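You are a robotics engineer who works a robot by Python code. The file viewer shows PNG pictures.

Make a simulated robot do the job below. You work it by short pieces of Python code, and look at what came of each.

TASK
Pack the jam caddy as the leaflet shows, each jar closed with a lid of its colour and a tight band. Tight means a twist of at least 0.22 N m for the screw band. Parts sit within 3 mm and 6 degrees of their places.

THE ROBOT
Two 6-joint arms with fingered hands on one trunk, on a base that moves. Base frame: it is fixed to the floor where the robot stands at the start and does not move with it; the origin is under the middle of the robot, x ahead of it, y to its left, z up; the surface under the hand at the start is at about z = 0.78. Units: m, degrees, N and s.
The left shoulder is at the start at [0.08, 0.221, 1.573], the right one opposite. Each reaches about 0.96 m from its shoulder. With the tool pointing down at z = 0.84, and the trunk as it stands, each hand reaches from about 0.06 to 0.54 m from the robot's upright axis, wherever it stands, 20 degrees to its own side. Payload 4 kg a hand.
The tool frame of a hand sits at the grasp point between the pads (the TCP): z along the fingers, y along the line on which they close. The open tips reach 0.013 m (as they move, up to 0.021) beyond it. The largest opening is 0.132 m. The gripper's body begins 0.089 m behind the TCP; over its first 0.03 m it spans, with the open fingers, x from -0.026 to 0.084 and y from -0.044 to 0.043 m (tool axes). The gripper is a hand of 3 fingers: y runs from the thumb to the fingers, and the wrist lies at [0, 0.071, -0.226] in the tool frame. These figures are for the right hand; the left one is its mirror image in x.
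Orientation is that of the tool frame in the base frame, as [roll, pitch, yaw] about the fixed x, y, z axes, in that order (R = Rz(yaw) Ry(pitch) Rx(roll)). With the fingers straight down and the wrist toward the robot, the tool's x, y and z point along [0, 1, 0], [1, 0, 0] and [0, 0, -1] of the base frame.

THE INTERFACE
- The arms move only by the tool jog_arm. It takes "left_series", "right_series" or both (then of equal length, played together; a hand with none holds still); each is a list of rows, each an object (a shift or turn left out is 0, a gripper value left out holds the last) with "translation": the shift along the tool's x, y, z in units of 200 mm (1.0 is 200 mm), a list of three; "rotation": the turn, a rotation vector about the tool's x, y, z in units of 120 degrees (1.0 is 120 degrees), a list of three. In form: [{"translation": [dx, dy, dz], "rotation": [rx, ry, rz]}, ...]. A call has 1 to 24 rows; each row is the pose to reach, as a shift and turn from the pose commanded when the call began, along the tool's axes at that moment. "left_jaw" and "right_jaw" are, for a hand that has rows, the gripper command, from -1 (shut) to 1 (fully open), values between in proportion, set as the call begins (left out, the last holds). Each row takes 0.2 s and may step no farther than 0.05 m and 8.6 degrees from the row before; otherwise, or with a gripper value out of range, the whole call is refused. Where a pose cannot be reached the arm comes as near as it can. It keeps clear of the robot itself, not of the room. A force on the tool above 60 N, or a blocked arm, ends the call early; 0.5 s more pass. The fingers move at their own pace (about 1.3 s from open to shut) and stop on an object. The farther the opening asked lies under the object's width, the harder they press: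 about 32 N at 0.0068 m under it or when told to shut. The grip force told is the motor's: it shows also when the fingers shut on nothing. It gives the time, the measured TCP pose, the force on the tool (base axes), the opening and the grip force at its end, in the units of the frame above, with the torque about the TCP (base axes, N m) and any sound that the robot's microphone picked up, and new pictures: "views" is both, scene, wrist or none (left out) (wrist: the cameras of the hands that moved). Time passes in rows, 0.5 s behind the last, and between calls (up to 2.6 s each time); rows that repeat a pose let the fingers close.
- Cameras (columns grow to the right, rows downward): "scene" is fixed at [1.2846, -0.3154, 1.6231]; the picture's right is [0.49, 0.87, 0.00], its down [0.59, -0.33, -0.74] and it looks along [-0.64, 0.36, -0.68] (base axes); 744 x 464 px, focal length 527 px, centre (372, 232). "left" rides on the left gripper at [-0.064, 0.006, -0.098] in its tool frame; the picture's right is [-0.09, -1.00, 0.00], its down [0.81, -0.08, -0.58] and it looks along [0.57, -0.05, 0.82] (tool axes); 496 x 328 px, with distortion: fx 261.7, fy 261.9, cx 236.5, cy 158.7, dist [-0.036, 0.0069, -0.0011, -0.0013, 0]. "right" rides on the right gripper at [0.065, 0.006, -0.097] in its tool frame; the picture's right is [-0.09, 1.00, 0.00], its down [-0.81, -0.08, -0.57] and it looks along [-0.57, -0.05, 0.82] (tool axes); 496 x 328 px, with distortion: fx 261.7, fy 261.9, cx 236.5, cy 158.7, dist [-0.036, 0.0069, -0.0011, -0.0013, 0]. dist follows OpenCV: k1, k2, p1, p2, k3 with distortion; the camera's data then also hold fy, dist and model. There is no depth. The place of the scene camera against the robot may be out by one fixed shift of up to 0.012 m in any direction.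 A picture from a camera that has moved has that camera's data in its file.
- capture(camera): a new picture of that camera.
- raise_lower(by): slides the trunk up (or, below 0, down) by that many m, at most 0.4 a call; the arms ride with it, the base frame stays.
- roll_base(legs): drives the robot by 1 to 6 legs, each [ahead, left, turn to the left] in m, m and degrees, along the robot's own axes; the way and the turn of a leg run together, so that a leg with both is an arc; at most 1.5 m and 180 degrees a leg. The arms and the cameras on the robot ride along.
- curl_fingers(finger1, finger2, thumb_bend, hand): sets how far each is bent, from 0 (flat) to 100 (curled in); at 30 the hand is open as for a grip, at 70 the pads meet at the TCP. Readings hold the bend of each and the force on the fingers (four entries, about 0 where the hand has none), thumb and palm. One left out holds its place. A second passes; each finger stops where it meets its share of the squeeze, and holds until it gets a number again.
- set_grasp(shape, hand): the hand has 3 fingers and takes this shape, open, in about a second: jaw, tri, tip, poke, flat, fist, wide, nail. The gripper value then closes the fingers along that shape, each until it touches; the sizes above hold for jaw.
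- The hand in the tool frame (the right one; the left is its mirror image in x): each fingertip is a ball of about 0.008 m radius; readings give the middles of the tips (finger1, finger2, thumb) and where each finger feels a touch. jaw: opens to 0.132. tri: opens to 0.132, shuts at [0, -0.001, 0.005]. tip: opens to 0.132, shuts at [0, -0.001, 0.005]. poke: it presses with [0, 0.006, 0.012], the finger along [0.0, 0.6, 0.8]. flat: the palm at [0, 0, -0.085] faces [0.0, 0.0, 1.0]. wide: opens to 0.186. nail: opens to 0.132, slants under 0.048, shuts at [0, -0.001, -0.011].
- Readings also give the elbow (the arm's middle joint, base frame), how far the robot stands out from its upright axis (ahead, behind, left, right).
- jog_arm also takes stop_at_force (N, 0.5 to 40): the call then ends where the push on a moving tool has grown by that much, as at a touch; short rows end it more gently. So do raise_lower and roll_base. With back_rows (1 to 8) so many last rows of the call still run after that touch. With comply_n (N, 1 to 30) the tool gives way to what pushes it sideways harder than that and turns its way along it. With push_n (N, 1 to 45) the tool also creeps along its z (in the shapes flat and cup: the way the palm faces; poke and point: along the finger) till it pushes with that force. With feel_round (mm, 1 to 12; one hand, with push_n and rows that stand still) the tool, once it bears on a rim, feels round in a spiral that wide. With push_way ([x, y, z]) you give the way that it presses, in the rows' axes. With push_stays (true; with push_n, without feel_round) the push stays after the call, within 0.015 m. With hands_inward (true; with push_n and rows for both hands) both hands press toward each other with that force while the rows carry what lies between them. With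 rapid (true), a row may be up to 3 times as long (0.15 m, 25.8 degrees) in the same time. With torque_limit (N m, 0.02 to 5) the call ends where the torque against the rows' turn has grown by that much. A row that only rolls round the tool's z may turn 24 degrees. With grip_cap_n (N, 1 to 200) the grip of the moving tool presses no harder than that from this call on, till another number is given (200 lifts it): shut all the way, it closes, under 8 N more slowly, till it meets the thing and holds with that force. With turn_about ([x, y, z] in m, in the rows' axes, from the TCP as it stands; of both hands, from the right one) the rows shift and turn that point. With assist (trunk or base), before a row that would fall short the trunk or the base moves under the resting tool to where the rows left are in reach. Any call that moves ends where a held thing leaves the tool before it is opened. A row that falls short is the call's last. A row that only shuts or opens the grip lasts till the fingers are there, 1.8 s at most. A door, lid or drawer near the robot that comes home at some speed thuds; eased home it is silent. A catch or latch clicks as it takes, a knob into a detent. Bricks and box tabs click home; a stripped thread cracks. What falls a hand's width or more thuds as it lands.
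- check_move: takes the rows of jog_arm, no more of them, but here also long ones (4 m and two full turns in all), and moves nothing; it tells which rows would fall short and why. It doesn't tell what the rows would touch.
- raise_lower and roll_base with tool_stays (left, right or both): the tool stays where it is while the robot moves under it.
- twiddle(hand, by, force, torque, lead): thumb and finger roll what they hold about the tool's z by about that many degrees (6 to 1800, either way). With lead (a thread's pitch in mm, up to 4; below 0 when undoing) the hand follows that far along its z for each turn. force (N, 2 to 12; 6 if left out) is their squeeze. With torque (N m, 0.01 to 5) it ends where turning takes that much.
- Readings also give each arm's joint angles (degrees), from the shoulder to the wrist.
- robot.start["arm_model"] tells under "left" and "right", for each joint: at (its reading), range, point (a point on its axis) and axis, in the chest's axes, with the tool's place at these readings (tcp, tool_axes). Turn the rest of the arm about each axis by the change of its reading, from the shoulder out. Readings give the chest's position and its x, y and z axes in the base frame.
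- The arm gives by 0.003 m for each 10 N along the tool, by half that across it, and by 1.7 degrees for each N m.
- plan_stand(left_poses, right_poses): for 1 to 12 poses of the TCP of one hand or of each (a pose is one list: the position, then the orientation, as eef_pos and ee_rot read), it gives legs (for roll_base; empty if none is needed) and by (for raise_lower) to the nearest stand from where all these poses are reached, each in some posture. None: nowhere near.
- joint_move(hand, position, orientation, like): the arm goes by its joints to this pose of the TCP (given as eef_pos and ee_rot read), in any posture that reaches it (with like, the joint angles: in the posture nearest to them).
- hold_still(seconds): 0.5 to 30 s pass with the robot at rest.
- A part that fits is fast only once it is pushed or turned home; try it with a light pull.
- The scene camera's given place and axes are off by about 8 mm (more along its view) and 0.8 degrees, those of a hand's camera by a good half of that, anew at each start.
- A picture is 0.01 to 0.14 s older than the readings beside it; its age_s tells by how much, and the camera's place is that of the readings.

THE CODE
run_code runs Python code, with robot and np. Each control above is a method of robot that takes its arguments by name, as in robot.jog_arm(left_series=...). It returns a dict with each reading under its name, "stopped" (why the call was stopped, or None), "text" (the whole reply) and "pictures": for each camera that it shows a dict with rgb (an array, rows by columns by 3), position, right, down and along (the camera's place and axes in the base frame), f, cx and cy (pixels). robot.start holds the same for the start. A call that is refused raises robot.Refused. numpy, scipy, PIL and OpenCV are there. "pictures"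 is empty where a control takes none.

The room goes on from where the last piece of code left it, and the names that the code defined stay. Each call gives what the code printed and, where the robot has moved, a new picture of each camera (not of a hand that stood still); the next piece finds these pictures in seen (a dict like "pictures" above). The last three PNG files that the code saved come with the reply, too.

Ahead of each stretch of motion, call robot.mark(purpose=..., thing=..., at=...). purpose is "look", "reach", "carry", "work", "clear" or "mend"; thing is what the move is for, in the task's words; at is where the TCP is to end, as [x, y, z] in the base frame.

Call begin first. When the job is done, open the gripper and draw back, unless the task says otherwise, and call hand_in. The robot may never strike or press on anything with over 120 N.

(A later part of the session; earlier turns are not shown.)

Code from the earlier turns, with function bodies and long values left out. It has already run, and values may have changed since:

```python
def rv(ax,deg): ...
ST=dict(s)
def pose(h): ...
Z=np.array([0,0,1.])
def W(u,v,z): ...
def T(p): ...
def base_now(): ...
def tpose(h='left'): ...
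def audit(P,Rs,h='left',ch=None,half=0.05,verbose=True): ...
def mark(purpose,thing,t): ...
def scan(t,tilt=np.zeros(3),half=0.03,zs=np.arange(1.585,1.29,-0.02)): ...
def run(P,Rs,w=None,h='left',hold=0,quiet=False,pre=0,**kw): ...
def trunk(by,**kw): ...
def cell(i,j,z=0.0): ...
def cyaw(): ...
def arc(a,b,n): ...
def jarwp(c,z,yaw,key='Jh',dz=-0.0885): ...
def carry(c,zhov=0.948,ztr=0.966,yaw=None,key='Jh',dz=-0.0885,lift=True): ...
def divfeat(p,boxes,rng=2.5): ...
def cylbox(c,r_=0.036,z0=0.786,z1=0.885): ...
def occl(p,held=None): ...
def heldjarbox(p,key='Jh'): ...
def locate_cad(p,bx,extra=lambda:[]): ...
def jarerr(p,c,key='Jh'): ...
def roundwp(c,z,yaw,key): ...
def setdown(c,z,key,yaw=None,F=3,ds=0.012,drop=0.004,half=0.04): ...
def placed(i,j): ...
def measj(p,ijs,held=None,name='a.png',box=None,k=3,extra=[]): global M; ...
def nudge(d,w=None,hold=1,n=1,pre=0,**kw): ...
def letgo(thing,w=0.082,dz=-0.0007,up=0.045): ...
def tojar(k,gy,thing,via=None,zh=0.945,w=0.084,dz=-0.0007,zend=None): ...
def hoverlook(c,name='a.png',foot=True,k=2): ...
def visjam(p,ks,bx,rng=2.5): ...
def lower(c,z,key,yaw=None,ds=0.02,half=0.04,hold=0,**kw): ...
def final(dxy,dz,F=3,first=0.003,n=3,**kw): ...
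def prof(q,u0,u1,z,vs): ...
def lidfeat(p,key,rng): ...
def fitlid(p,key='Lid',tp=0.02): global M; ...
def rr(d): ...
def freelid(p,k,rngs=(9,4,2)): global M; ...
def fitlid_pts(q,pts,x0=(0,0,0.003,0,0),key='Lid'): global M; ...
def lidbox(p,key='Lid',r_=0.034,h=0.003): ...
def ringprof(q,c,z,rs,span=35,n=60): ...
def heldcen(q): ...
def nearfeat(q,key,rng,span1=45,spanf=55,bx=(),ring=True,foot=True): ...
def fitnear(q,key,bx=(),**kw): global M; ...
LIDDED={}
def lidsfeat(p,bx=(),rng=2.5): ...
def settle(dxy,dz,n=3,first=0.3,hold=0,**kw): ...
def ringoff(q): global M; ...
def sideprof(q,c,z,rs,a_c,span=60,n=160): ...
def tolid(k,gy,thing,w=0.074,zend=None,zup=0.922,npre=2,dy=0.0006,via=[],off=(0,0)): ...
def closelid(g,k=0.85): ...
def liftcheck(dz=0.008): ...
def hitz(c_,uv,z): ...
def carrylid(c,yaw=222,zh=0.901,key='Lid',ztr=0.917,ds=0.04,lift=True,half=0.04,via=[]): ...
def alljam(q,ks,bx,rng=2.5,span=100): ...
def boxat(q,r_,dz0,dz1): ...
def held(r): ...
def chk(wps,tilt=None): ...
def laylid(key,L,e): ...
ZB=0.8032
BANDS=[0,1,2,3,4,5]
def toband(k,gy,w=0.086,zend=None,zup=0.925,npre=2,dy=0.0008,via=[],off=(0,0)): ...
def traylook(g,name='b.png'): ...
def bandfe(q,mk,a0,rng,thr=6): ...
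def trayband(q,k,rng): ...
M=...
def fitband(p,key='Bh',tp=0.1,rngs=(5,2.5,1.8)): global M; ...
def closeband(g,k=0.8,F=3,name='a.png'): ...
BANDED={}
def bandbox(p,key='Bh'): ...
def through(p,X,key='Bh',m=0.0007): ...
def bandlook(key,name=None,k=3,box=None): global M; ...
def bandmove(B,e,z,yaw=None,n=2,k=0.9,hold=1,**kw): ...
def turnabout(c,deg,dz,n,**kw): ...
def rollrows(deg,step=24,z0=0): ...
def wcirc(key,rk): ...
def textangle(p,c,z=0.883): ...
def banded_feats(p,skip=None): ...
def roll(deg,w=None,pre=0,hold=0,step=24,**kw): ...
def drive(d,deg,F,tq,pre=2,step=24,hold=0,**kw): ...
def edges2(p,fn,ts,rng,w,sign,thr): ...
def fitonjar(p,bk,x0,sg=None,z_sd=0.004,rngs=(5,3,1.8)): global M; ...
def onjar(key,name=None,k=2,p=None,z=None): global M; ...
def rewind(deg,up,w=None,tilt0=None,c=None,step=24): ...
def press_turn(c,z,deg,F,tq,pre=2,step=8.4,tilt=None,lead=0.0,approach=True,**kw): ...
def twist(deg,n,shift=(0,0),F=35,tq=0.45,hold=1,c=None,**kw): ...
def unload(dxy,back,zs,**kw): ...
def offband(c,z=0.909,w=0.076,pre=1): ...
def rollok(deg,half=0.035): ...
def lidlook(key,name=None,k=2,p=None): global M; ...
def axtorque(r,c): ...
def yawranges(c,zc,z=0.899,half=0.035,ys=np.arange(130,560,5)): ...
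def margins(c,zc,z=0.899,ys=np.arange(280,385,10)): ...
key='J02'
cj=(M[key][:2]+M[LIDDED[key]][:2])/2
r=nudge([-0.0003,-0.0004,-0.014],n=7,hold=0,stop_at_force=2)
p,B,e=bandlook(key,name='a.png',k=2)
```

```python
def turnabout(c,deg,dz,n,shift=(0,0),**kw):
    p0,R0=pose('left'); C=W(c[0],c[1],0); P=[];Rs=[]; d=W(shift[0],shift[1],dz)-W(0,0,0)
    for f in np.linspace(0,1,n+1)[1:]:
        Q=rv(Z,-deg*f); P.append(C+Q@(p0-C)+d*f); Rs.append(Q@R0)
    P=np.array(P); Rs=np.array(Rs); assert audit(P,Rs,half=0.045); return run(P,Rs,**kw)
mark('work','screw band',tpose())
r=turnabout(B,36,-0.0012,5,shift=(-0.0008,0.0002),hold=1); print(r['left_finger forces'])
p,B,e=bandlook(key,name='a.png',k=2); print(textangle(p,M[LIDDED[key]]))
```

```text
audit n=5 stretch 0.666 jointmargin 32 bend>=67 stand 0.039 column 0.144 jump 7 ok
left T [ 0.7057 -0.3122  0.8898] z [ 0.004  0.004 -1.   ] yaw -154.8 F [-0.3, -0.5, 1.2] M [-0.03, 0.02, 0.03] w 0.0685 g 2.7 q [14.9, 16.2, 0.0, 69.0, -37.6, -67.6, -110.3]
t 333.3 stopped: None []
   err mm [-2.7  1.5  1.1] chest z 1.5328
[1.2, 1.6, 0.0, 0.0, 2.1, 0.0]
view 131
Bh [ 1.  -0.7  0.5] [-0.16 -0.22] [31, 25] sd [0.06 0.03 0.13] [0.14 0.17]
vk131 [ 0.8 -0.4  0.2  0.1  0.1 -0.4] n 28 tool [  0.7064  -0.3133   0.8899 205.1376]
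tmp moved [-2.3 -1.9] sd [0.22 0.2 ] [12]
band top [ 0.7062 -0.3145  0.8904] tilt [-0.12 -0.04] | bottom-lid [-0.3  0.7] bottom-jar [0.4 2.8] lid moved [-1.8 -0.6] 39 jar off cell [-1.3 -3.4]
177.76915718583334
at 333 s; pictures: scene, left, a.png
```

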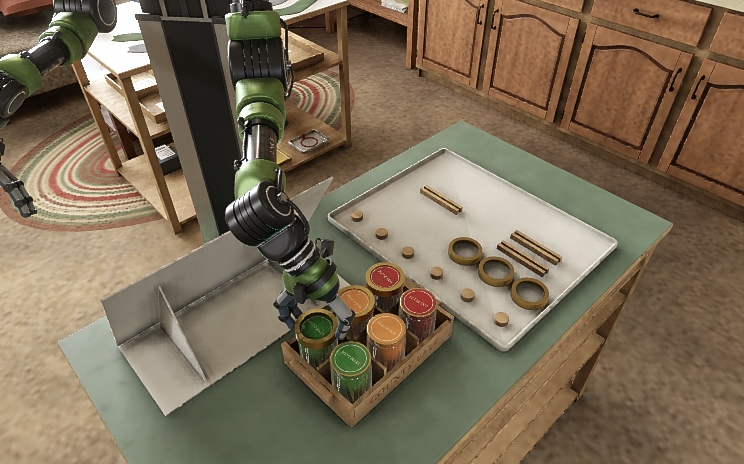

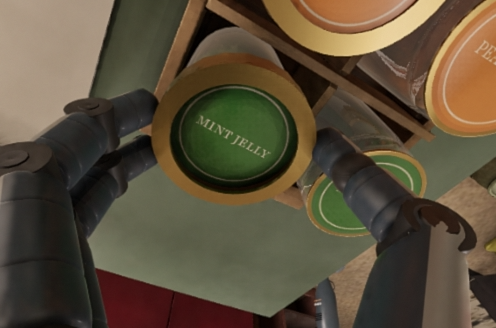

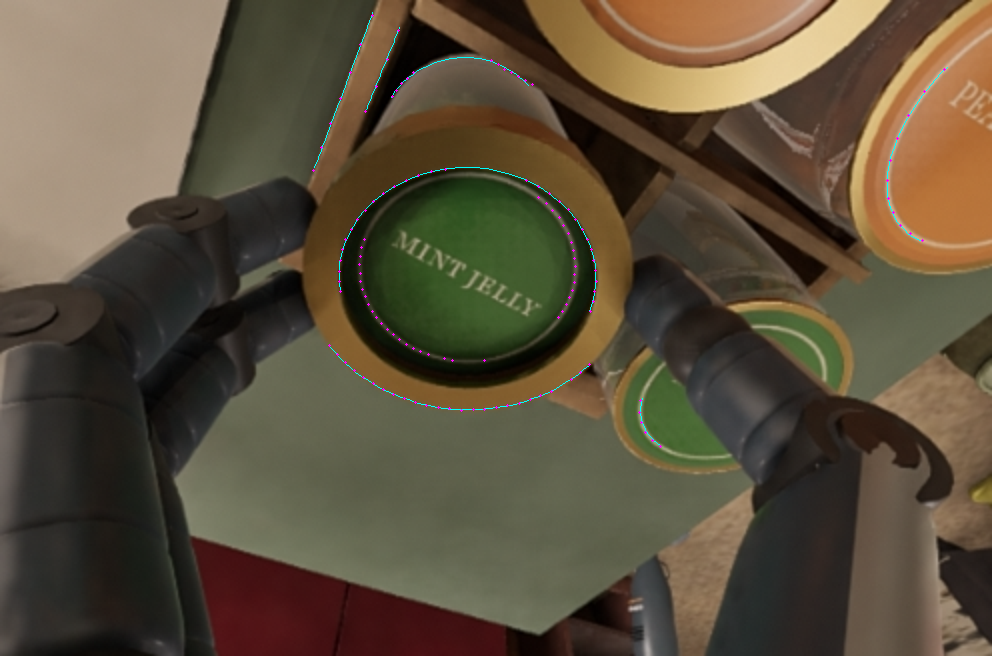

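```python
c=M[LIDDED[key]][:2].copy(); M['B02']=np.array([c[0],c[1],0.8902,0,0])
r=offband(c,pre=2)
def chkroll(deg,dz=0):
    print(robot.check_move(left_series=rollrows(deg,z0=dz))['text'])
chkroll(-285); chkroll(-285,0.009); rollok(-285)
p=lidlook(key)
```

```text
left T [ 0.7073 -0.3137  0.9089] z [-0.003 -0.001 -1.   ] yaw -154.6 F [-0.3, -0.6, -0.6] M [0.03, -0.03, 0.03] w 0.0752 g 0.1 q [15.0, 15.9, 0.0, 72.6, -36.2, -70.3, -112.6]
t 335.4 stopped: None []
   err mm [ 0.7  1.5 -0.1] chest z 1.5327
every row is in reach
left fingertips at the last pose, as now bent (base frame): [[0.732, -0.101, 0.904], [0.718, -0.119, 0.904], [0.8, -0.164, 0.905]]
every row is in reach
left fingertips at the last pose, as now bent (base frame): [[0.732, -0.101, 0.895], [0.718, -0.119, 0.895], [0.8, -0.164, 0.896]]
audit n=36 stretch 0.715 jointmargin 5 bend>=54 stand 0.050 column 0.139 jump 10 ok
view 132
vk132 [-0.4 -0.2 -0.4  0.2  0.7 -0. ] n 57 tool [  0.7074  -0.3147   0.9083 205.3297]
lid off cell [-0.4 -1.6] hand-lid [0.7 0.8] text 178.1 60
at 335 s; pictures: scene, left
```

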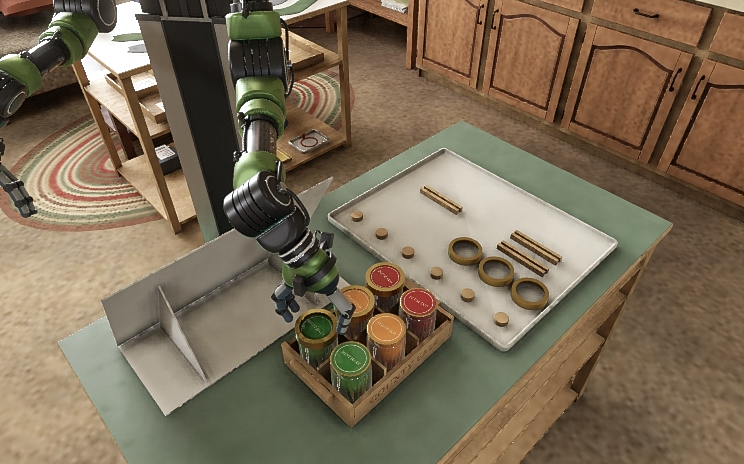

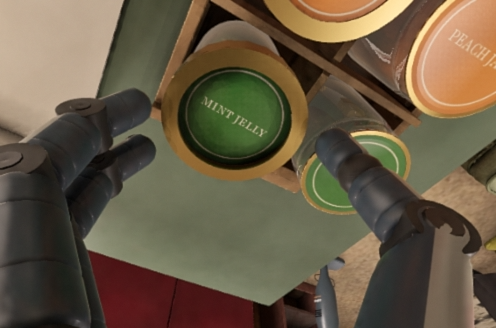

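```python
r=roll(-285,w=0.045,hold=1)
p=lidlook(key,name='a.png')
```

```text
left T [ 0.7072 -0.3167  0.9093] z [-0.003 -0.007 -1.   ] yaw 130.3 F [0.6, -0.2, 0.4] M [0.0, 0.01, 0.0] w 0.0451 g 0.1 q [25.0, 11.2, 0.0, 78.9, 19.7, -54.1, 149.2]
t 338.5 stopped: None []
   fingers [0.0, 0.0, 0.0, 0.0, 0.1, 0.0] None [[-0.0118, 0.0295, 0.0057], [0.0118, 0.0299, 0.0056], [0.0001, -0.0313, 0.0038]]
view 133
vk133 [-0.5  0.1 -0.4  0.1  0.5  1.2] n 31 tool [  0.7063  -0.3163   0.9086 130.3101]
lid off cell [-0.4 -1.4] hand-lid [-0.5 -0.9] text 178.3 56
at 338 s; pictures: scene, left, a.png
```

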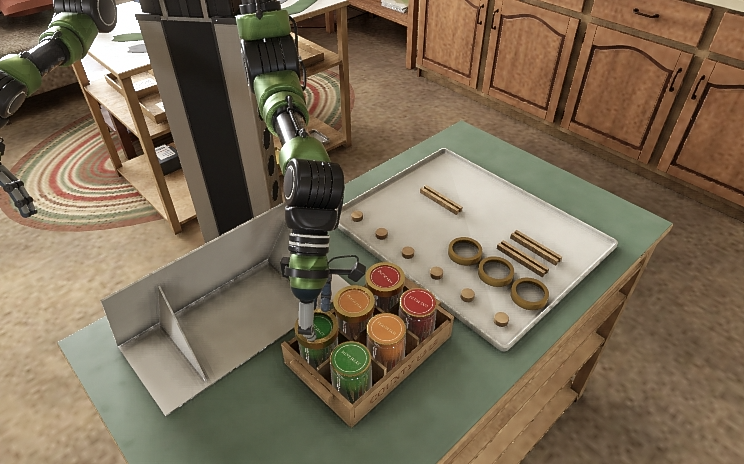

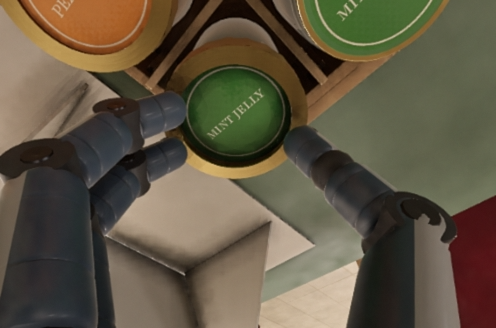

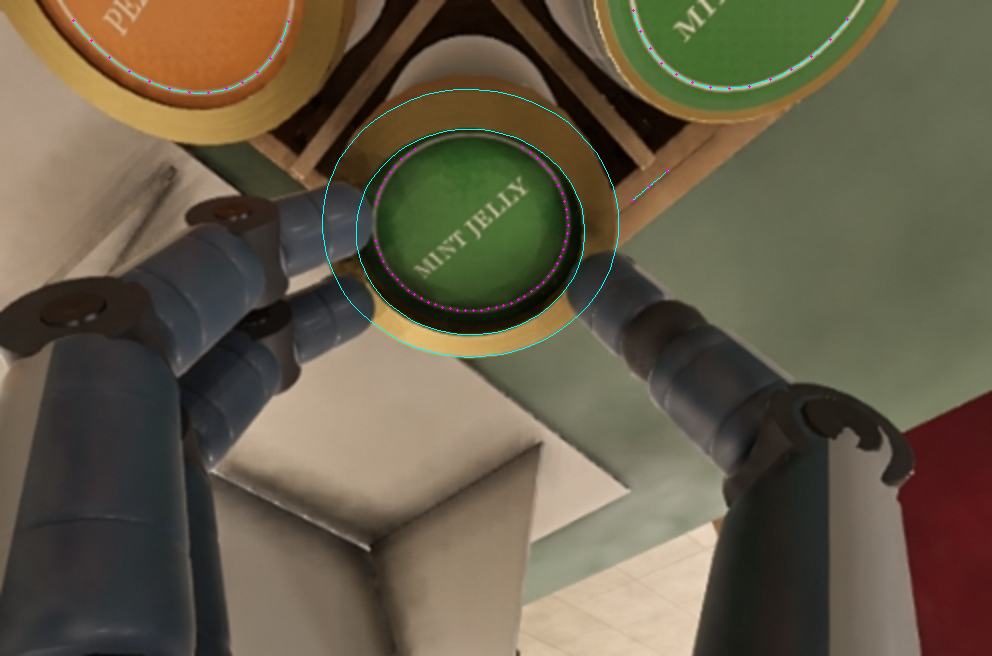

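```python
r=drive([0.0001,0.0003,-0.005],312,F=14,tq=0.2,hold=1)
M['B02'][2]=0.8865
p=lidlook(key,name='a.png')
```

```text
left T [ 0.7071 -0.3167  0.9005] z [-0.002 -0.003 -1.   ] yaw 178.5 F [-3.5, -0.5, 13.4] M [-0.05, 0.34, 0.02] w 0.0449 g 0.1 q [17.6, 12.4, 0.0, 75.7, -23.6, -54.8, -141.0]
t 342.9 stopped: None []
   fingers [5.5, 5.4, 0.0, 0.0, 2.1, 0.0] [[-0.0125, 0.0312, 0.0141], [0.0087, 0.0335, 0.0137], [-0.0006, -0.0317, 0.0139]] [[-0.0117, 0.0303, 0.0049], [0.0122, 0.0315, 0.005], [0.0, -0.0301, 0.0041]] None
view 134
vk134 [-0.7 -0.3 -0.2 -0.1  0.5  0. ] n 39 tool [  0.7059  -0.317    0.9001 178.3702]
lid off cell [-0.7 -1.2] hand-lid [-0.7 -1.9] text 178.8 42
at 343 s; pictures: scene, left, a.png
```

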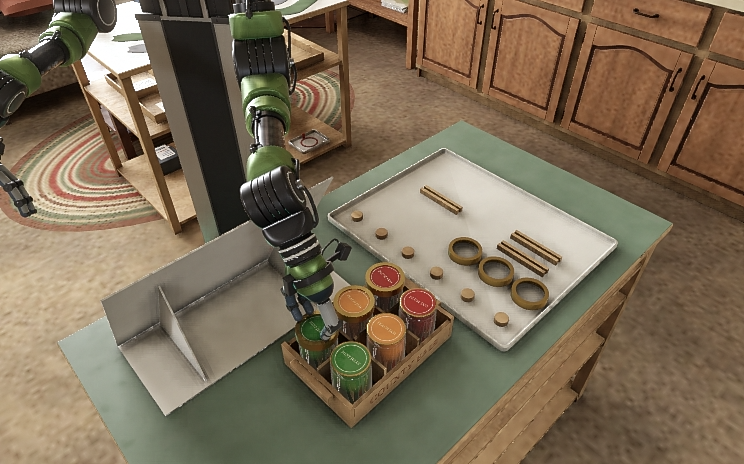

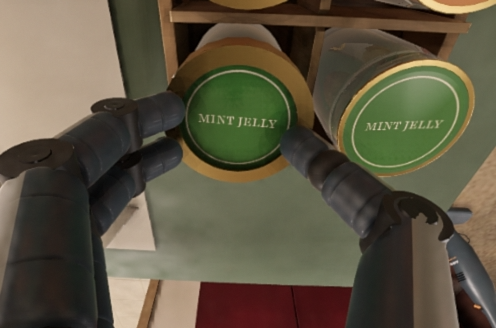

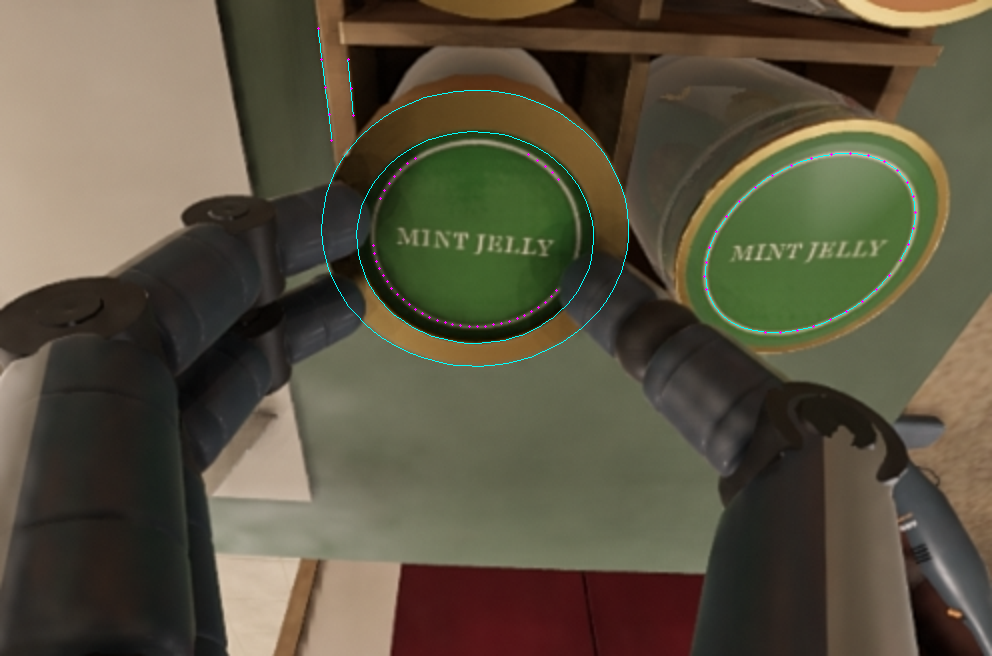

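```python
r=unload((-0.0005,0.0),0,[0.005,0.012])
assert tpose()[2]>0.9038 and max(r['left_finger forces'])<0.5 and rollok(-137)
r=roll(-137,hold=1)
p=lidlook(key)
chkroll(150,0.017)
```

```text
left T [ 0.7065 -0.314   0.9059] z [ 0.003 -0.002 -1.   ] yaw 178.5 F [0.0, 0.0, 0.9] M [0.03, 0.02, -0.01] w 0.0439 g 0.1 q [17.7, 11.6, 0.0, 77.8, -23.4, -55.8, -141.7]
t 344.1 stopped: None []
   err mm [ 1.1  3.  -6.2] chest z 1.5336
   fingers [0.0, 0.1, 0.0, 0.0, 0.0, 0.1] None
audit n=18 stretch 0.714 jointmargin 6 bend>=55 stand 0.048 column 0.139 jump 10 ok
left T [ 0.7074 -0.3163  0.9071] z [-0.001  0.001 -1.   ] yaw -44.8 F [0.6, 0.5, 0.5] M [-0.02, 0.0, -0.02] w 0.0439 g 0.0 q [19.7, 40.0, 0.0, 32.9, -9.8, -111.7, -14.7]
t 346.1 stopped: None []
   fingers [0.0, 0.0, 0.1, 0.1, 0.0, 0.1] None [[-0.0125, 0.0303, 0.0046], [0.0114, 0.0295, 0.005], [0.0003, -0.0304, 0.0037]]
view 135
vk135 [-0.9  0.4 -0.2  0.3  0.7  0.3] n 141 tool [  0.7066  -0.3149   0.906  315.2436]
lid off cell [-0.5 -1.1] hand-lid [-0.1  0.1] text 178.0 29
every row is in reach
left fingertips at the last pose, as now bent (base frame): [[0.732, -0.124, 0.884], [0.731, -0.148, 0.884], [0.792, -0.137, 0.885]]
at 346 s; pictures: scene, left
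```

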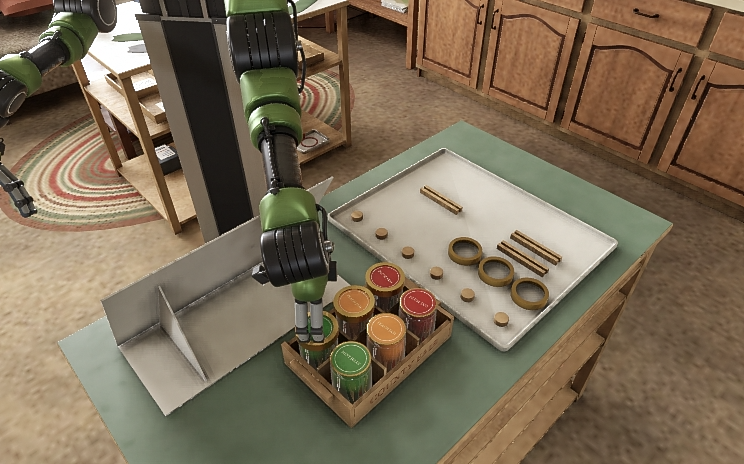

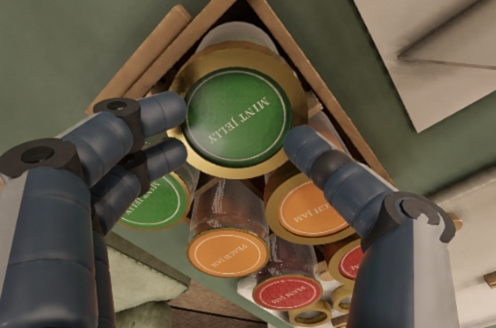

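```python
def finish(key,maxdeg,F=34,goal=0.31,inc=8):
    tot=0
    while tot<maxdeg:
        tq=axtorque(ST,M[key])
        if tq>=goal: break
        d=inc if tq<0.12 else max(2.0,(goal+0.05-tq)/0.05); d=min(d,maxdeg-tot+1e-6)
        r=drive([0,0,0],d,F=F,tq=0.6,pre=-1,step=4.1,hold=0); tot+=d
        print('   turned %.0f axis torque %.3f'%(tot,axtorque(r,M[key])))
        if r['stopped']: break
    return tot
r=drive([-0.0008,0.0,-0.005],104,F=32,tq=0.3,step=18,hold=0)
p=lidlook(key); print('axis torque %.3f'%axtorque(r,M[key]))
if not r['stopped']:
    finish(key,40)
p=lidlook(key,name='a.png')
```

```text
left T [ 0.7079 -0.3139  0.8989] z [ 0.008  0.001 -1.   ] yaw -148.5 F [-1.2, 6.8, 29.8] M [0.1, 0.04, 0.08] w 0.044 g 0.0 q [14.5, 17.9, 0.0, 67.6, -38.8, -71.8, -104.8]
t 348.6 stopped: None []
   fingers [5.8, 9.6, 0.1, 0.1, 13.8, 0.1] [[-0.0127, 0.0311, 0.0146], [0.0101, 0.0304, 0.0146], [-0.0008, -0.0325, 0.0145]] [[-0.0115, 0.031, 0.0052], [0.011, 0.0309, 0.0054], [-0.0005, -0.03, 0.004]] None
view 136
vk136 [-0.4 -0.2 -0.1 -0.1  0.   0.1] n 44 tool [  0.7079  -0.3145   0.8987 211.4333]
lid off cell [-0.7 -1.9] hand-lid [1.4 1.3] text 178.2 51
axis torque 0.089
left T [ 0.7079 -0.3146  0.8983] z [ 0.008 -0.002 -1.   ] yaw -156.5 F [-2.0, 6.5, 32.8] M [0.03, 0.32, 0.06] w 0.0439 g 0.1 q [15.1, 16.4, 0.0, 69.6, -36.7, -66.8, -112.4]
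t 349.6 stopped: None []
   fingers [14.1, 6.7, 0.0, 0.1, 11.8, 0.0] [[-0.0126, 0.0313, 0.0139], [0.0102, 0.0305, 0.0145], [-0.0019, -0.0329, 0.0154]] [[-0.0115, 0.031, 0.0052], [0.011, 0.0309, 0.0054], [0.0006, -0.0301, 0.0043]] None
   turned 8 axis torque 0.070
left T [ 0.7069 -0.3154  0.8989] z [ 0.006 -0.007 -1.   ] yaw -164.3 F [-1.9, 6.4, 34.5] M [0.03, 0.32, 0.19] w 0.0447 g 0.0 q [15.8, 15.1, 0.0, 71.5, -33.5, -62.5, -120.4]
t 350.8 stopped: None []
   fingers [11.7, 11.0, 0.0, 0.0, 11.4, 0.0] [[-0.0141, 0.0305, 0.0145], [0.009, 0.0299, 0.0146], [-0.0019, -0.0341, 0.0138]] [[-0.0121, 0.0299, 0.0049], [0.0118, 0.0303, 0.0047], [0.0006, -0.0301, 0.0043]] None
   turned 16 axis torque 0.193
left T [ 0.708  -0.3157  0.8983] z [ 0.005 -0.006 -1.   ] yaw -167.6 F [-0.2, 4.6, 32.9] M [0.02, 0.51, 0.16] w 0.0438 g 0.2 q [16.1, 14.7, 0.0, 72.1, -32.0, -60.7, -124.0]
t 351.6 stopped: None []
   fingers [17.6, 7.7, 0.1, 0.0, 8.0, 0.1] [[-0.015, 0.0312, 0.0144], [0.0102, 0.0298, 0.0141], [-0.0022, -0.0335, 0.0134]] [[-0.0113, 0.031, 0.0043], [0.0118, 0.0303, 0.0047], [0.0006, -0.0301, 0.0043]] None
   turned 19 axis torque 0.167
left T [ 0.7093 -0.3172  0.8983] z [ 0.003 -0.01  -1.   ] yaw -171.5 F [-0.1, 0.9, 32.2] M [-0.02, 0.6, 0.2] w 0.0454 g 0.1 q [16.6, 14.2, 0.0, 72.8, -29.8, -58.6, -128.4]
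t 352.5 stopped: None []
   fingers [16.3, 8.8, 0.0, 0.1, 9.0, 0.1] [[-0.0141, 0.0309, 0.0134], [0.0093, 0.029, 0.014], [-0.0021, -0.0337, 0.0141]] [[-0.0122, 0.0324, 0.0045], [0.0118, 0.0303, 0.0047], [0.0006, -0.0301, 0.0043]] None
   turned 23 axis torque 0.203
left T [ 0.7086 -0.3183  0.8985] z [ 0.001 -0.007 -1.   ] yaw -174.6 F [0.8, -0.6, 33.1] M [0.01, 0.67, 0.27] w 0.0455 g 0.2 q [16.8, 13.8, 0.0, 73.3, -28.2, -57.2, -131.9]
t 353.4 stopped: None []
   fingers [21.1, 5.4, 0.1, 0.0, 6.7, 0.1] [[-0.0138, 0.0312, 0.0133], [0.0093, 0.0305, 0.0149], [-0.0012, -0.0345, 0.0139]] [[-0.0122, 0.0324, 0.0045], [0.0118, 0.0303, 0.0047], [-0.0005, -0.0319, 0.0041]] None
   turned 26 axis torque 0.270
left T [ 0.7084 -0.3198  0.8983] z [ 0.004 -0.009 -1.   ] yaw -176.7 F [-0.1, -3.5, 32.5] M [-0.03, 0.36, 0.37] w 0.0484 g 2.7 q [17.0, 13.6, 0.0, 73.5, -27.1, -56.1, -134.1]
t 354.3 stopped: None []
   fingers [12.7, 9.0, 0.0, 0.1, 10.4, 0.0] [[-0.0137, 0.0326, 0.0142], [0.0093, 0.032, 0.014], [-0.0029, -0.0353, 0.0137]] [[-0.0124, 0.0319, 0.0035], [0.0127, 0.0318, 0.005], [-0.0005, -0.0319, 0.0041]] None
   turned 28 axis torque 0.360
view 137
vk137 [-0.9  0.7 -0.2 -0.   0.6  0.6] n 31 tool [  0.7077  -0.3191   0.8979 183.4066]
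lid off cell [-0.8 -2.1] hand-lid [ 1.3 -3.1] text 174.9 32
at 354 s; pictures: scene, left, a.png
```

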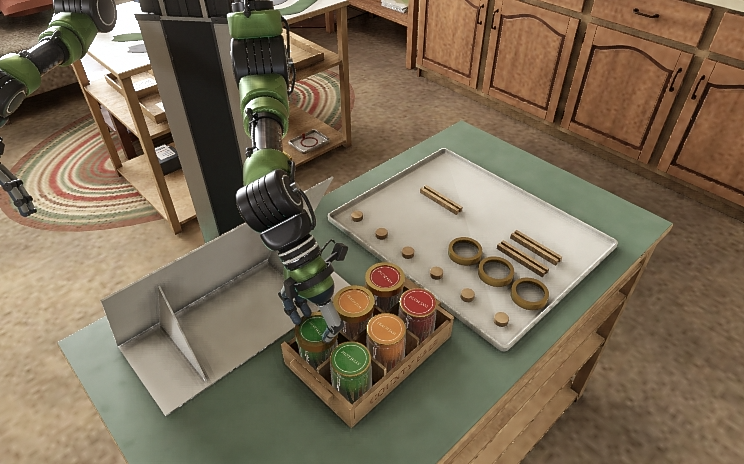

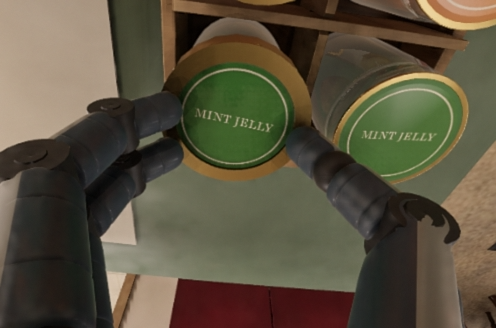

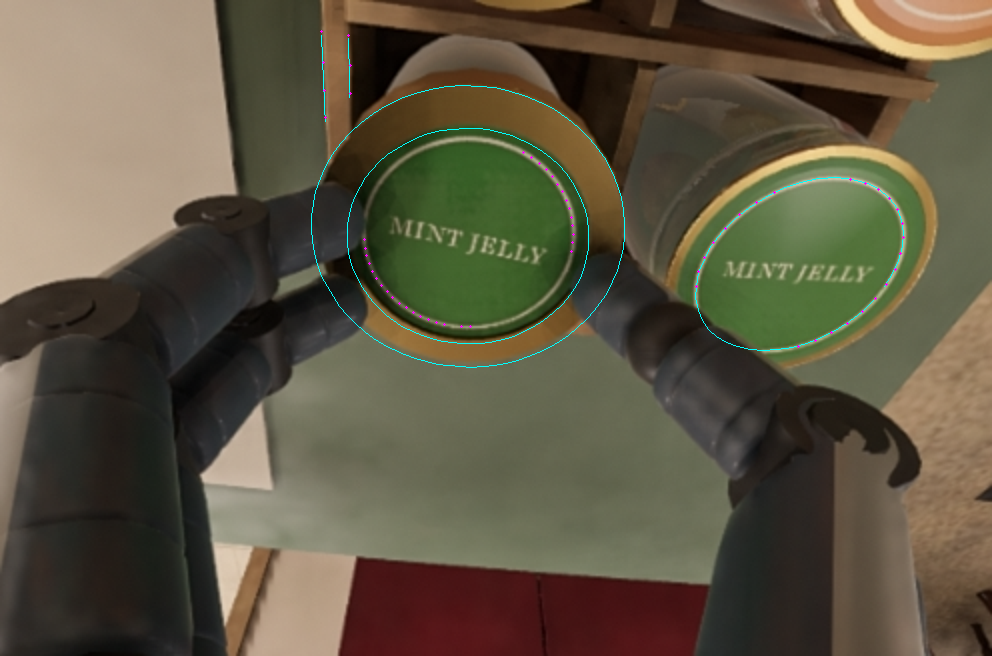

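```python
t=tpose(); mark('clear','screw band',[t[0],t[1],0.91])
r=unload((0.0008,0.0018),2.0,[0.003,0.0055,0.0075,0.009,0.0105,0.015,0.022])
M['B02'][2]=0.8845
p=lidlook(key,name='a.png')
```

```text
left T [ 0.707  -0.3141  0.9015] z [-0.002 -0.    -1.   ] yaw -175.3 F [-1.3, 0.2, -0.3] M [-0.01, 0.03, -0.01] w 0.0454 g 0.0 q [17.0, 12.5, 0.0, 76.1, -27.6, -58.2, -133.6]
t 356.5 stopped: stopped in row 7 (left hand): the held thing left the tool; the commanded pose is now the measured one []
   err mm [ -1.4   3.2 -18.4] chest z 1.5328
   fingers [0.1, 0.0, 0.0, 0.0, 0.0, 0.0] None
view 138
vk138 [-0.6 -0.3  0.5 -0.2  0.2  0.4] n 40 tool [  0.7065  -0.3139   0.9018 184.7738]
lid off cell [-0.1 -0.4] hand-lid [-0.6  0.4] text 177.8 43
at 357 s; pictures: scene, left, a.png
```

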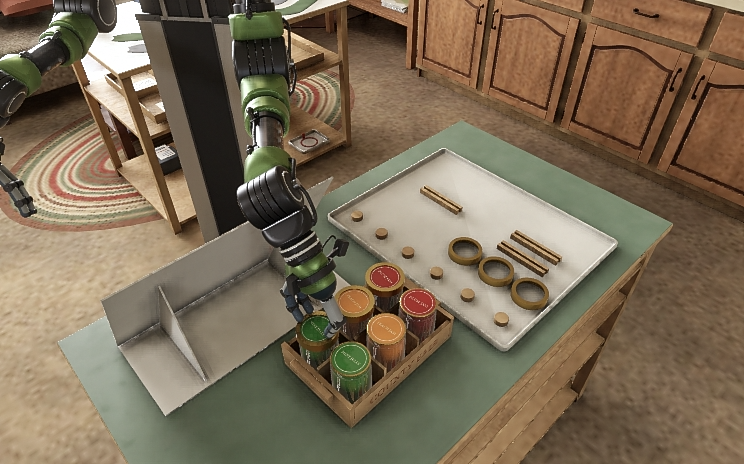

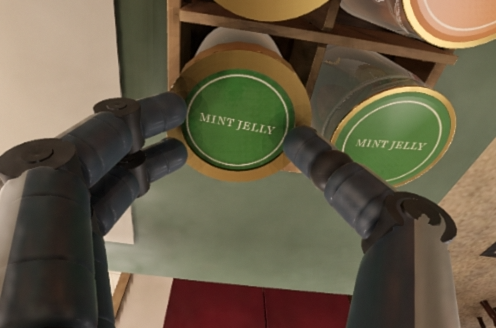

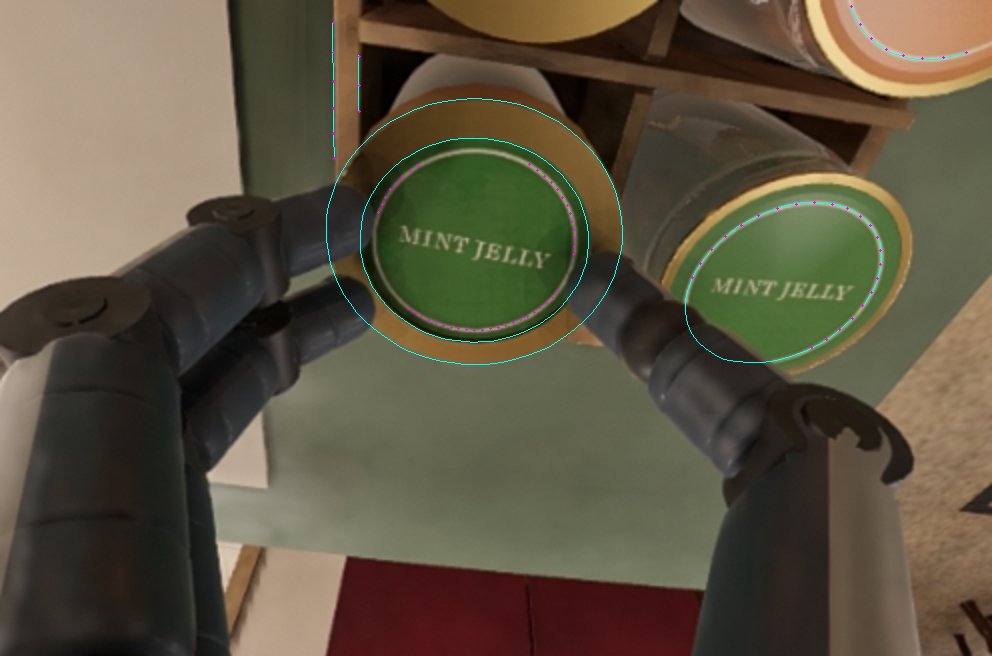

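```python
BANDED['J02']='B02'
print({k:v for k,v in ST.items() if not k.startswith('left') and not k.startswith('right') and k not in('text','pictures')})
print([k for k in M.keys() if not k.startswith('vk')])
print(base_now(),T(np.r_[base_now()[:2],0]) if np.ndim(base_now()[0])==0 else '')
```

```text
{'stopped': 'stopped in row 7 (left hand): the held thing left the tool; the commanded pose is now the measured one', 'time_s': 356.5, 'trunk travel left (down, up)': [-0.785, 0.055], 'robot x, y, heading': [0.0635, -0.1335, -36.3], 'stands out': [0.611, 0.29, 0.476, 0.346], 'chest position': [0.0661, -0.1364, 1.5328], 'chest axes': [[0.8065, -0.5913, -0.0016], [0.5913, 0.8065, -0.0003], [0.0014, -0.0007, 1.0]], 'arm_model': {'left': {'at': [58.9, 32.57, 0.0, 62.12, -36.67, -113.11, -68.08], 'range': [[-107.0, 107.0], [-66.0, 124.0], [0.0, 0.0], [2.0, 147.0], [-164.0, 164.0], [-115.0, 115.0], [-172.0, 172.0]], 'point': [[0.0755, 0.2173, 0.1044], [0.0758, 0.2176, 0.0008], [0.1073, 0.2696, -0.0938], [0.1974, 0.4184, -0.294], [0.2554, 0.5145, -0.3226], [0.3751, 0.713, -0.3028], [0.3303, 0.7131, -0.3566]], 'axis': [[-0.0027, -0.0021, 1.0], [0.8563, -0.5165, 0.0012], [0.0, 0.0, 0.0], [0.8563, -0.5165, 0.0012], [-0.5146, -0.8532, -0.0849], [0.7136, -0.3712, -0.5941], [0.6392, -0.0021, 0.769]], 'slides': [False, False, False, False, False, False, False], 'tcp': [0.3054, 0.7136, -0.5287], 'tool_axes': [[-0.0004, 1.0, 0.0031], [1.0, 0.0004, 0.0047], [0.0047, 0.0031, -1.0]]}, 'right': {'at': [-25.26, 42.74, 0.0, 37.0, 17.73, -115.73, 27.77], 'range': [[-107.0, 107.0], [-66.0, 124.0], [0.0, 0.0], [2.0, 147.0], [-164.0, 164.0], [-115.0, 115.0], [-172.0, 172.0]], 'point': [[0.0755, -0.2243, 0.1035], [0.0758, -0.2241, -0.0001], [0.1451, -0.1914, -0.0825], [0.3319, -0.1031, -0.2488], [0.4233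, -0.0599, -0.3053], [0.6304, 0.0378, -0.346], [0.5856, 0.038, -0.3998]], 'axis': [[0.0027, 0.0021, -1.0], [0.4267, -0.9044, -0.0007], [0.0, 0.0, 0.0], [0.4267, -0.9044, -0.0007], [0.8904, 0.4203, -0.1748], [0.3582, -0.8839, -0.3006], [-0.6395, 0.0023, -0.7687]], 'slides': [False, False, False, False, False, False, False], 'tcp': [0.5606, 0.0385, -0.5719], 'tool_axes': [[-0.0001, 1.0, 0.003], [1.0, 0.0001, 0.0042], [0.0042, 0.003, -1.0]]}}, 'taken': '', 'stopped in row 11 (left hand)': 'the torque grew by the amount asked; the commanded pose is now the measured one', 'stopped in row 12 (left hand)': "the force on the tool changed by as much as was asked; the commanded pose now lies on the row's line, as far along as the tool got", 'stopped in row 7 (left hand)': 'the held thing left the tool; the commanded pose is now the measured one', 'stopped in row 9 (left hand)': "the force on the tool changed by as much as was asked; the commanded pose now lies on the row's line, as far along as the tool got", 'stopped in row 3 (left hand)': 'the torque grew by the amount asked; the commanded pose is now the measured one', 'stopped in row 2 (left hand)': 'the held thing left the tool; the commanded pose is now the measured one', 'stopped in row 8 (left hand)': "the force on the tool changed by as much as was asked; the commanded pose now lies on the row's line, as far along as the tool got", 'stopped in row 22 (left hand)': 'the torque grew by the amount asked; the commanded pose is now the measured one'}
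['scene', 'left', 'right', 'lid0', 'band0', 'jar0', 'lid1', 'band1', 'jar1', 'lid2', 'band2', 'jar2', 'lid3', 'band3', 'jar3', 'lid4', 'band4', 'jar4', 'lid5', 'band5', 'jar5', 'zl', 'zb', 'zj', 'rlw', 'rbi', 'rbo', 'rj', 'S1tn', 'S1tf', 'S2tn', 'S2tf', 'Ltf', 'st_bl', 'st_br', 'st_rl', 'st_rr', 'st_tl', 'st_tr', 'rt', 'rth', 'L', 'th', 'so', 'si', 'hl', 'Lh', 'H', 'cad', 'cA', 'cB', 'ws', 'we', 'ze', 'zs', 'zf', 'zt', 'zg', 'rib', 'S1', 'S2', 'hs', 'Sh', 'hb', 'Lc', 'Sh2', 'S1c', 'cad2', 'Sh3', 'cad0', 'cad1', 'rfoot', 'rro', 'rri', 'Jh', 'S2c', 'J12', 'J02', 'J01', 'J00', 'J11', 'J10', 'rlo', 'zlt', 'zlb', 'Lid', 'r1', 'z1', 'rf2', 'zf2', 'tmp', 'zlj', 'tmp5', 'Lj10', 'Lj12', 'Lj11', 'Lj02', 'Lj00', 'Lj01', 'rbi2', 'zb2', 'Bh', 'B00', 'B01', 'B02']
[  0.0296  -0.1448 -50.2   ] [-0.0061 -0.1477  0.    ]
at 357 s; pictures: none, as the robot has not moved
```

```python
for zc in (1.525,1.52,1.515,1.51,1.505,1.50): margins(cell(1,0),zc,ys=np.arange(280,425,10))
for zc in (1.52,1.515,1.51,1.505,1.50): print(zc,yawranges(cell(1,0),zc),yawranges(cell(1,0),zc,z=0.907))
for zc in (1.49,1.48,1.475,1.47,1.46): print(zc,yawranges(cell(1,1),zc),yawranges(cell(1,1),zc,z=0.907))
for zc in (1.445,1.435,1.425,1.415,1.405): print(zc,yawranges(cell(1,2),zc),yawranges(cell(1,2),zc,z=0.907))
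for k in (3,4,5):
    for y in (215,225,235,245): print(k,y,scan([*M['band%d'%k],ZB,y],half=0.05,zs=np.arange(1.535,1.39,-0.01)))
```

```text
1.525 stretch 0.7273 jm 10.7 col 0.162 stand 0.086 elbow>=13 q6 -103..-97
1.52 stretch 0.7246 jm 9.9 col 0.162 stand 0.081 elbow>=13 q6 -105..-97
1.515 stretch 0.7219 jm 7.8 col 0.162 stand 0.076 elbow>=13 q6 -107..-98
1.51 stretch 0.7192 jm 5.9 col 0.161 stand 0.072 elbow>=20 q6 -109..-99
1.505 stretch 0.7165 jm 3.9 col 0.161 stand 0.067 elbow>=25 q6 -111..-100
1.5 stretch 0.7139 jm 2.0 col 0.161 stand 0.063 elbow>=28 q6 -113..-101
1.52 [(130, 160), (180, 310), (390, 520), (540, 555)] [(130, 160), (180, 320), (380, 520), (540, 555)]
1.515 [(130, 160), (180, 315), (385, 520), (540, 555)] [(130, 160), (180, 330), (375, 520), (540, 555)]
1.51 [(130, 160), (180, 325), (380, 520), (540, 555)] [(130, 160), (180, 340), (365, 520), (540, 555)]
1.505 [(130, 160), (180, 330), (370, 520), (540, 555)] [(130, 160), (180, 320), (385, 520), (540, 555)]
1.5 [(130, 160), (180, 340), (365, 520), (540, 555)] [(130, 160), (180, 310), (390, 520), (540, 555)]
1.49 [(130, 155), (175, 300), (385, 515), (535, 555)] [(130, 155), (175, 310), (380, 515), (535, 555)]
1.48 [(130, 155), (175, 310), (375, 515), (535, 555)] [(130, 155), (175, 310), (375, 515), (535, 555)]
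1.475 [(130, 155), (175, 315), (370, 515), (535, 555)] [(130, 155), (175, 300), (385, 515), (535, 555)]
1.47 [(130, 155), (175, 305), (380, 515), (535, 555)] [(130, 155), (175, 295), (390, 515), (535, 555)]
1.46 [(130, 155), (175, 295), (395, 515), (535, 555)] [(130, 155), (175, 290), (400, 515), (535, 555)]
1.445 [(130, 145), (165, 285), (385, 505), (525, 555)] [(130, 145), (165, 290), (380, 505), (525, 555)]
1.435 [(145, 145), (165, 290), (380, 445), (505, 505), (525, 555)] [(135, 145), (165, 295), (375, 450), (495, 505), (525, 555)]
1.425 [(195, 195), (215, 290), (380, 430), (555, 555)] [(165, 280), (390, 435), (525, 555)]
1.415 [(240, 280), (390, 420)] [(230, 275), (395, 420)]
1.405 [(255, 275), (395, 410)] [(255, 270), (400, 410)]
3 215  99  99  99  99  99  99  99  99  99  99  99  99  99  99  99 
3 225  99  99  99  99  99  99  99  99  99  99  99  99  99  99  99 
3 235  99  99  99  99  99  99  99  99  99  99  99  99  99  99  99 
3 245  99  99  99  99  99  99  99  99  99  99  99  99  99  99  99 
4 215  99  99  99  99  99  99  99  99  99  99  99  99  99  99  99 
4 225  99  99  99  99  99  99  99  99  99  99  99  98  97  95  94 
4 235   .  99  99  99  99  99  99  99  98  96  94  93  91  90  89 
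4 245   .   .  99  99  99  99  98  95  93  91  90  88  87  86  85 
5 215   .   .   .   .   .   .   .   .   .  99  99  99  95  92  90 
5 225   .   .   .   .   .   .   .   .   .   .  99  97  92  88  85 
5 235   .   .   .   .   .   .   .   .   .   .   .  99  91  86  82 
5 245   .   .   .   .   .   .   .   .   .   .   .   .  97  88  82
at 357 s; pictures: none, as the robot has not moved
```

```python
dz=ST['chest position'][2]-1.5085
r,g=toband(3,236,zend=ZB+0.001+dz,npre=0)
p=traylook(g)
```

```text
audit n=13 stretch 0.646 jointmargin 37 bend>=50 stand 0.054 column 0.129 jump 7 ok
left T [0.7091 0.091  0.8264] z [ 0.002 -0.003 -1.   ] yaw -124.2 F [-0.5, 0.2, -0.2] M [0.02, 0.02, -0.02] w 0.0849 g 0.1 q [63.7, 10.4, 0.0, 66.0, -34.0, -49.9, -121.6]
t 359.8 stopped: None []
   err mm [ 0.6 -0.6 -2.1] chest z 1.5329
view 139
rms 0.85 n 98 it 3
vk139 [ 0.9 -0.1  0.  -0.2 -0.1 -0.6] tool [  0.7099   0.0908   0.8263 235.7067]
rms 0.71 n 100 it 2
vk139 [ 0.9 -0.1  0.1 -0.1 -0.8 -0.8] tool [  0.7099   0.0908   0.8263 235.6948]
to go mm [ -1.3   0.8 -23.1] tips z [0.8214 0.821  0.8225]
at 360 s; pictures: scene, left, b.png
```

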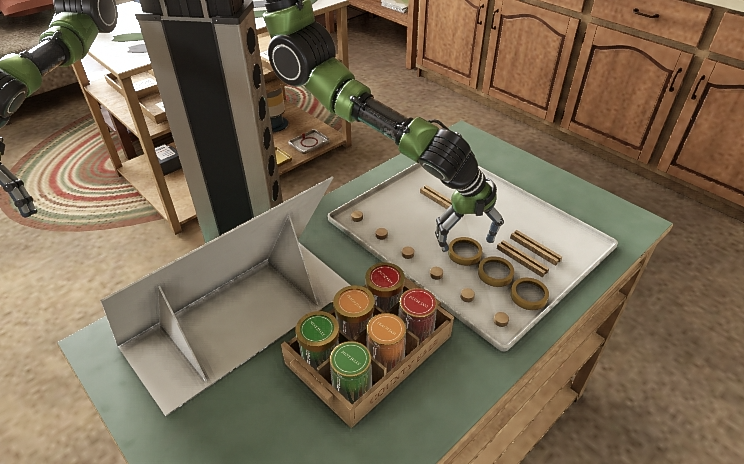

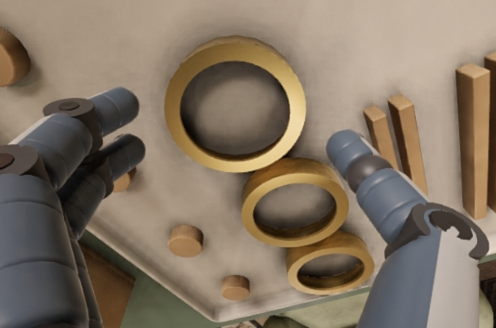

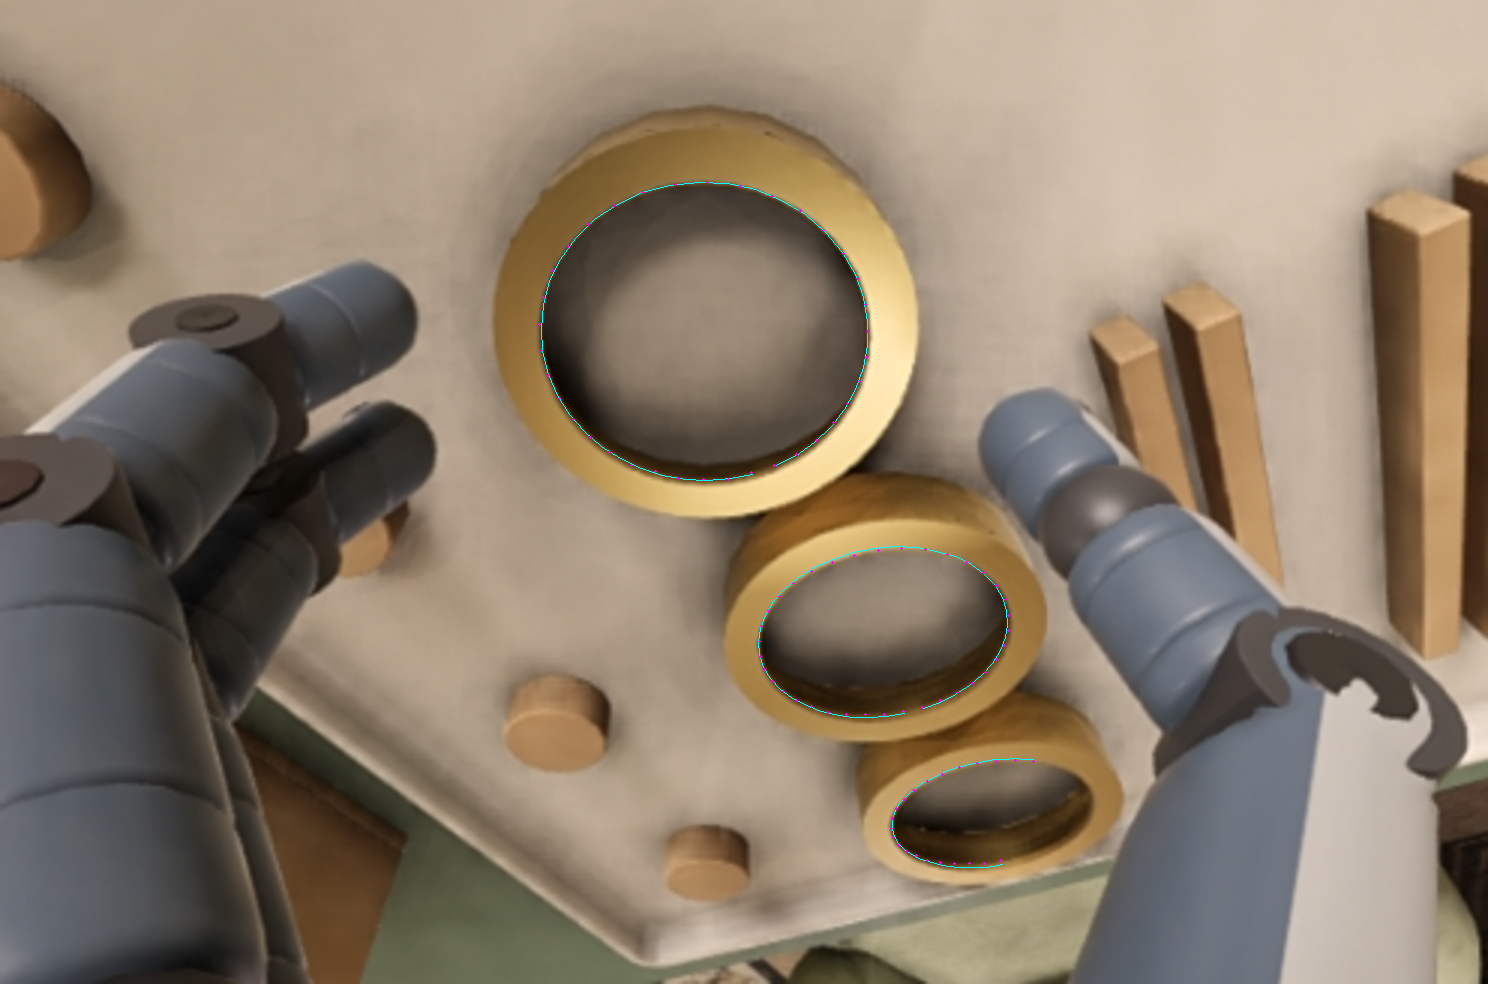

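```python
r=trunk(-0.0238)
p=traylook(g,name=None)
assert np.abs(np.array(g[:3])-tpose()[:3]).max()<0.003
r,p=closeband(g); print(M['Bh'])
```

```text
left T [0.7099 0.0917 0.8039] z [ 0.002 -0.003 -1.   ] yaw -124.2 F [-0.1, -0.3, 0.0] M [-0.04, 0.02, -0.03] w 0.0849 g 0.0 q [63.7, 10.5, 0.0, 66.1, -34.0, -50.0, -121.6]
t 360.8 stopped: None []
   chest z 1.5099
view 140
rms 1.07 n 94 it 4
vk140 [ 1.1 -0.4 -0.1 -0.4 -0.1 -0.8] tool [  0.7104   0.0904   0.8034 235.7051]
rms 1.00 n 83 it 2
vk140 [ 1.2 -0.4 -0.1 -0.2 -0.4 -0.8] tool [  0.7104   0.0903   0.8034 235.7038]
to go mm [-1.9  1.3 -0.2] tips z [0.7985 0.798  0.7994]
left T [0.7072 0.0925 0.8032] z [ 0.002 -0.003 -1.   ] yaw -124.2 F [-0.2, 0.1, 0.3] M [0.01, 0.0, -0.05] w 0.0689 g 3.0 q [63.9, 10.2, 0.0, 66.4, -33.8, -49.9, -121.8]
t 362.0 stopped: None []
   err mm [-1.7  1.2 -0. ] chest z 1.51
[1.1, 1.3, 0.1, 0.0, 2.3, 0.0] [[-0.0101, 0.0361, 0.0046], [0.0116, 0.036, 0.005], [0.0002, -0.0351, 0.0032]]
view 141
Bh [ 0.5 -0.9 -0.7] [0.54 0.24] [36, 26] sd [0.06 0.03 0.13] [0.14 0.16]
[ 0.0005 -0.0009 -0.0007  0.0095  0.0042]
at 362 s; pictures: scene, right, left, a.png
```

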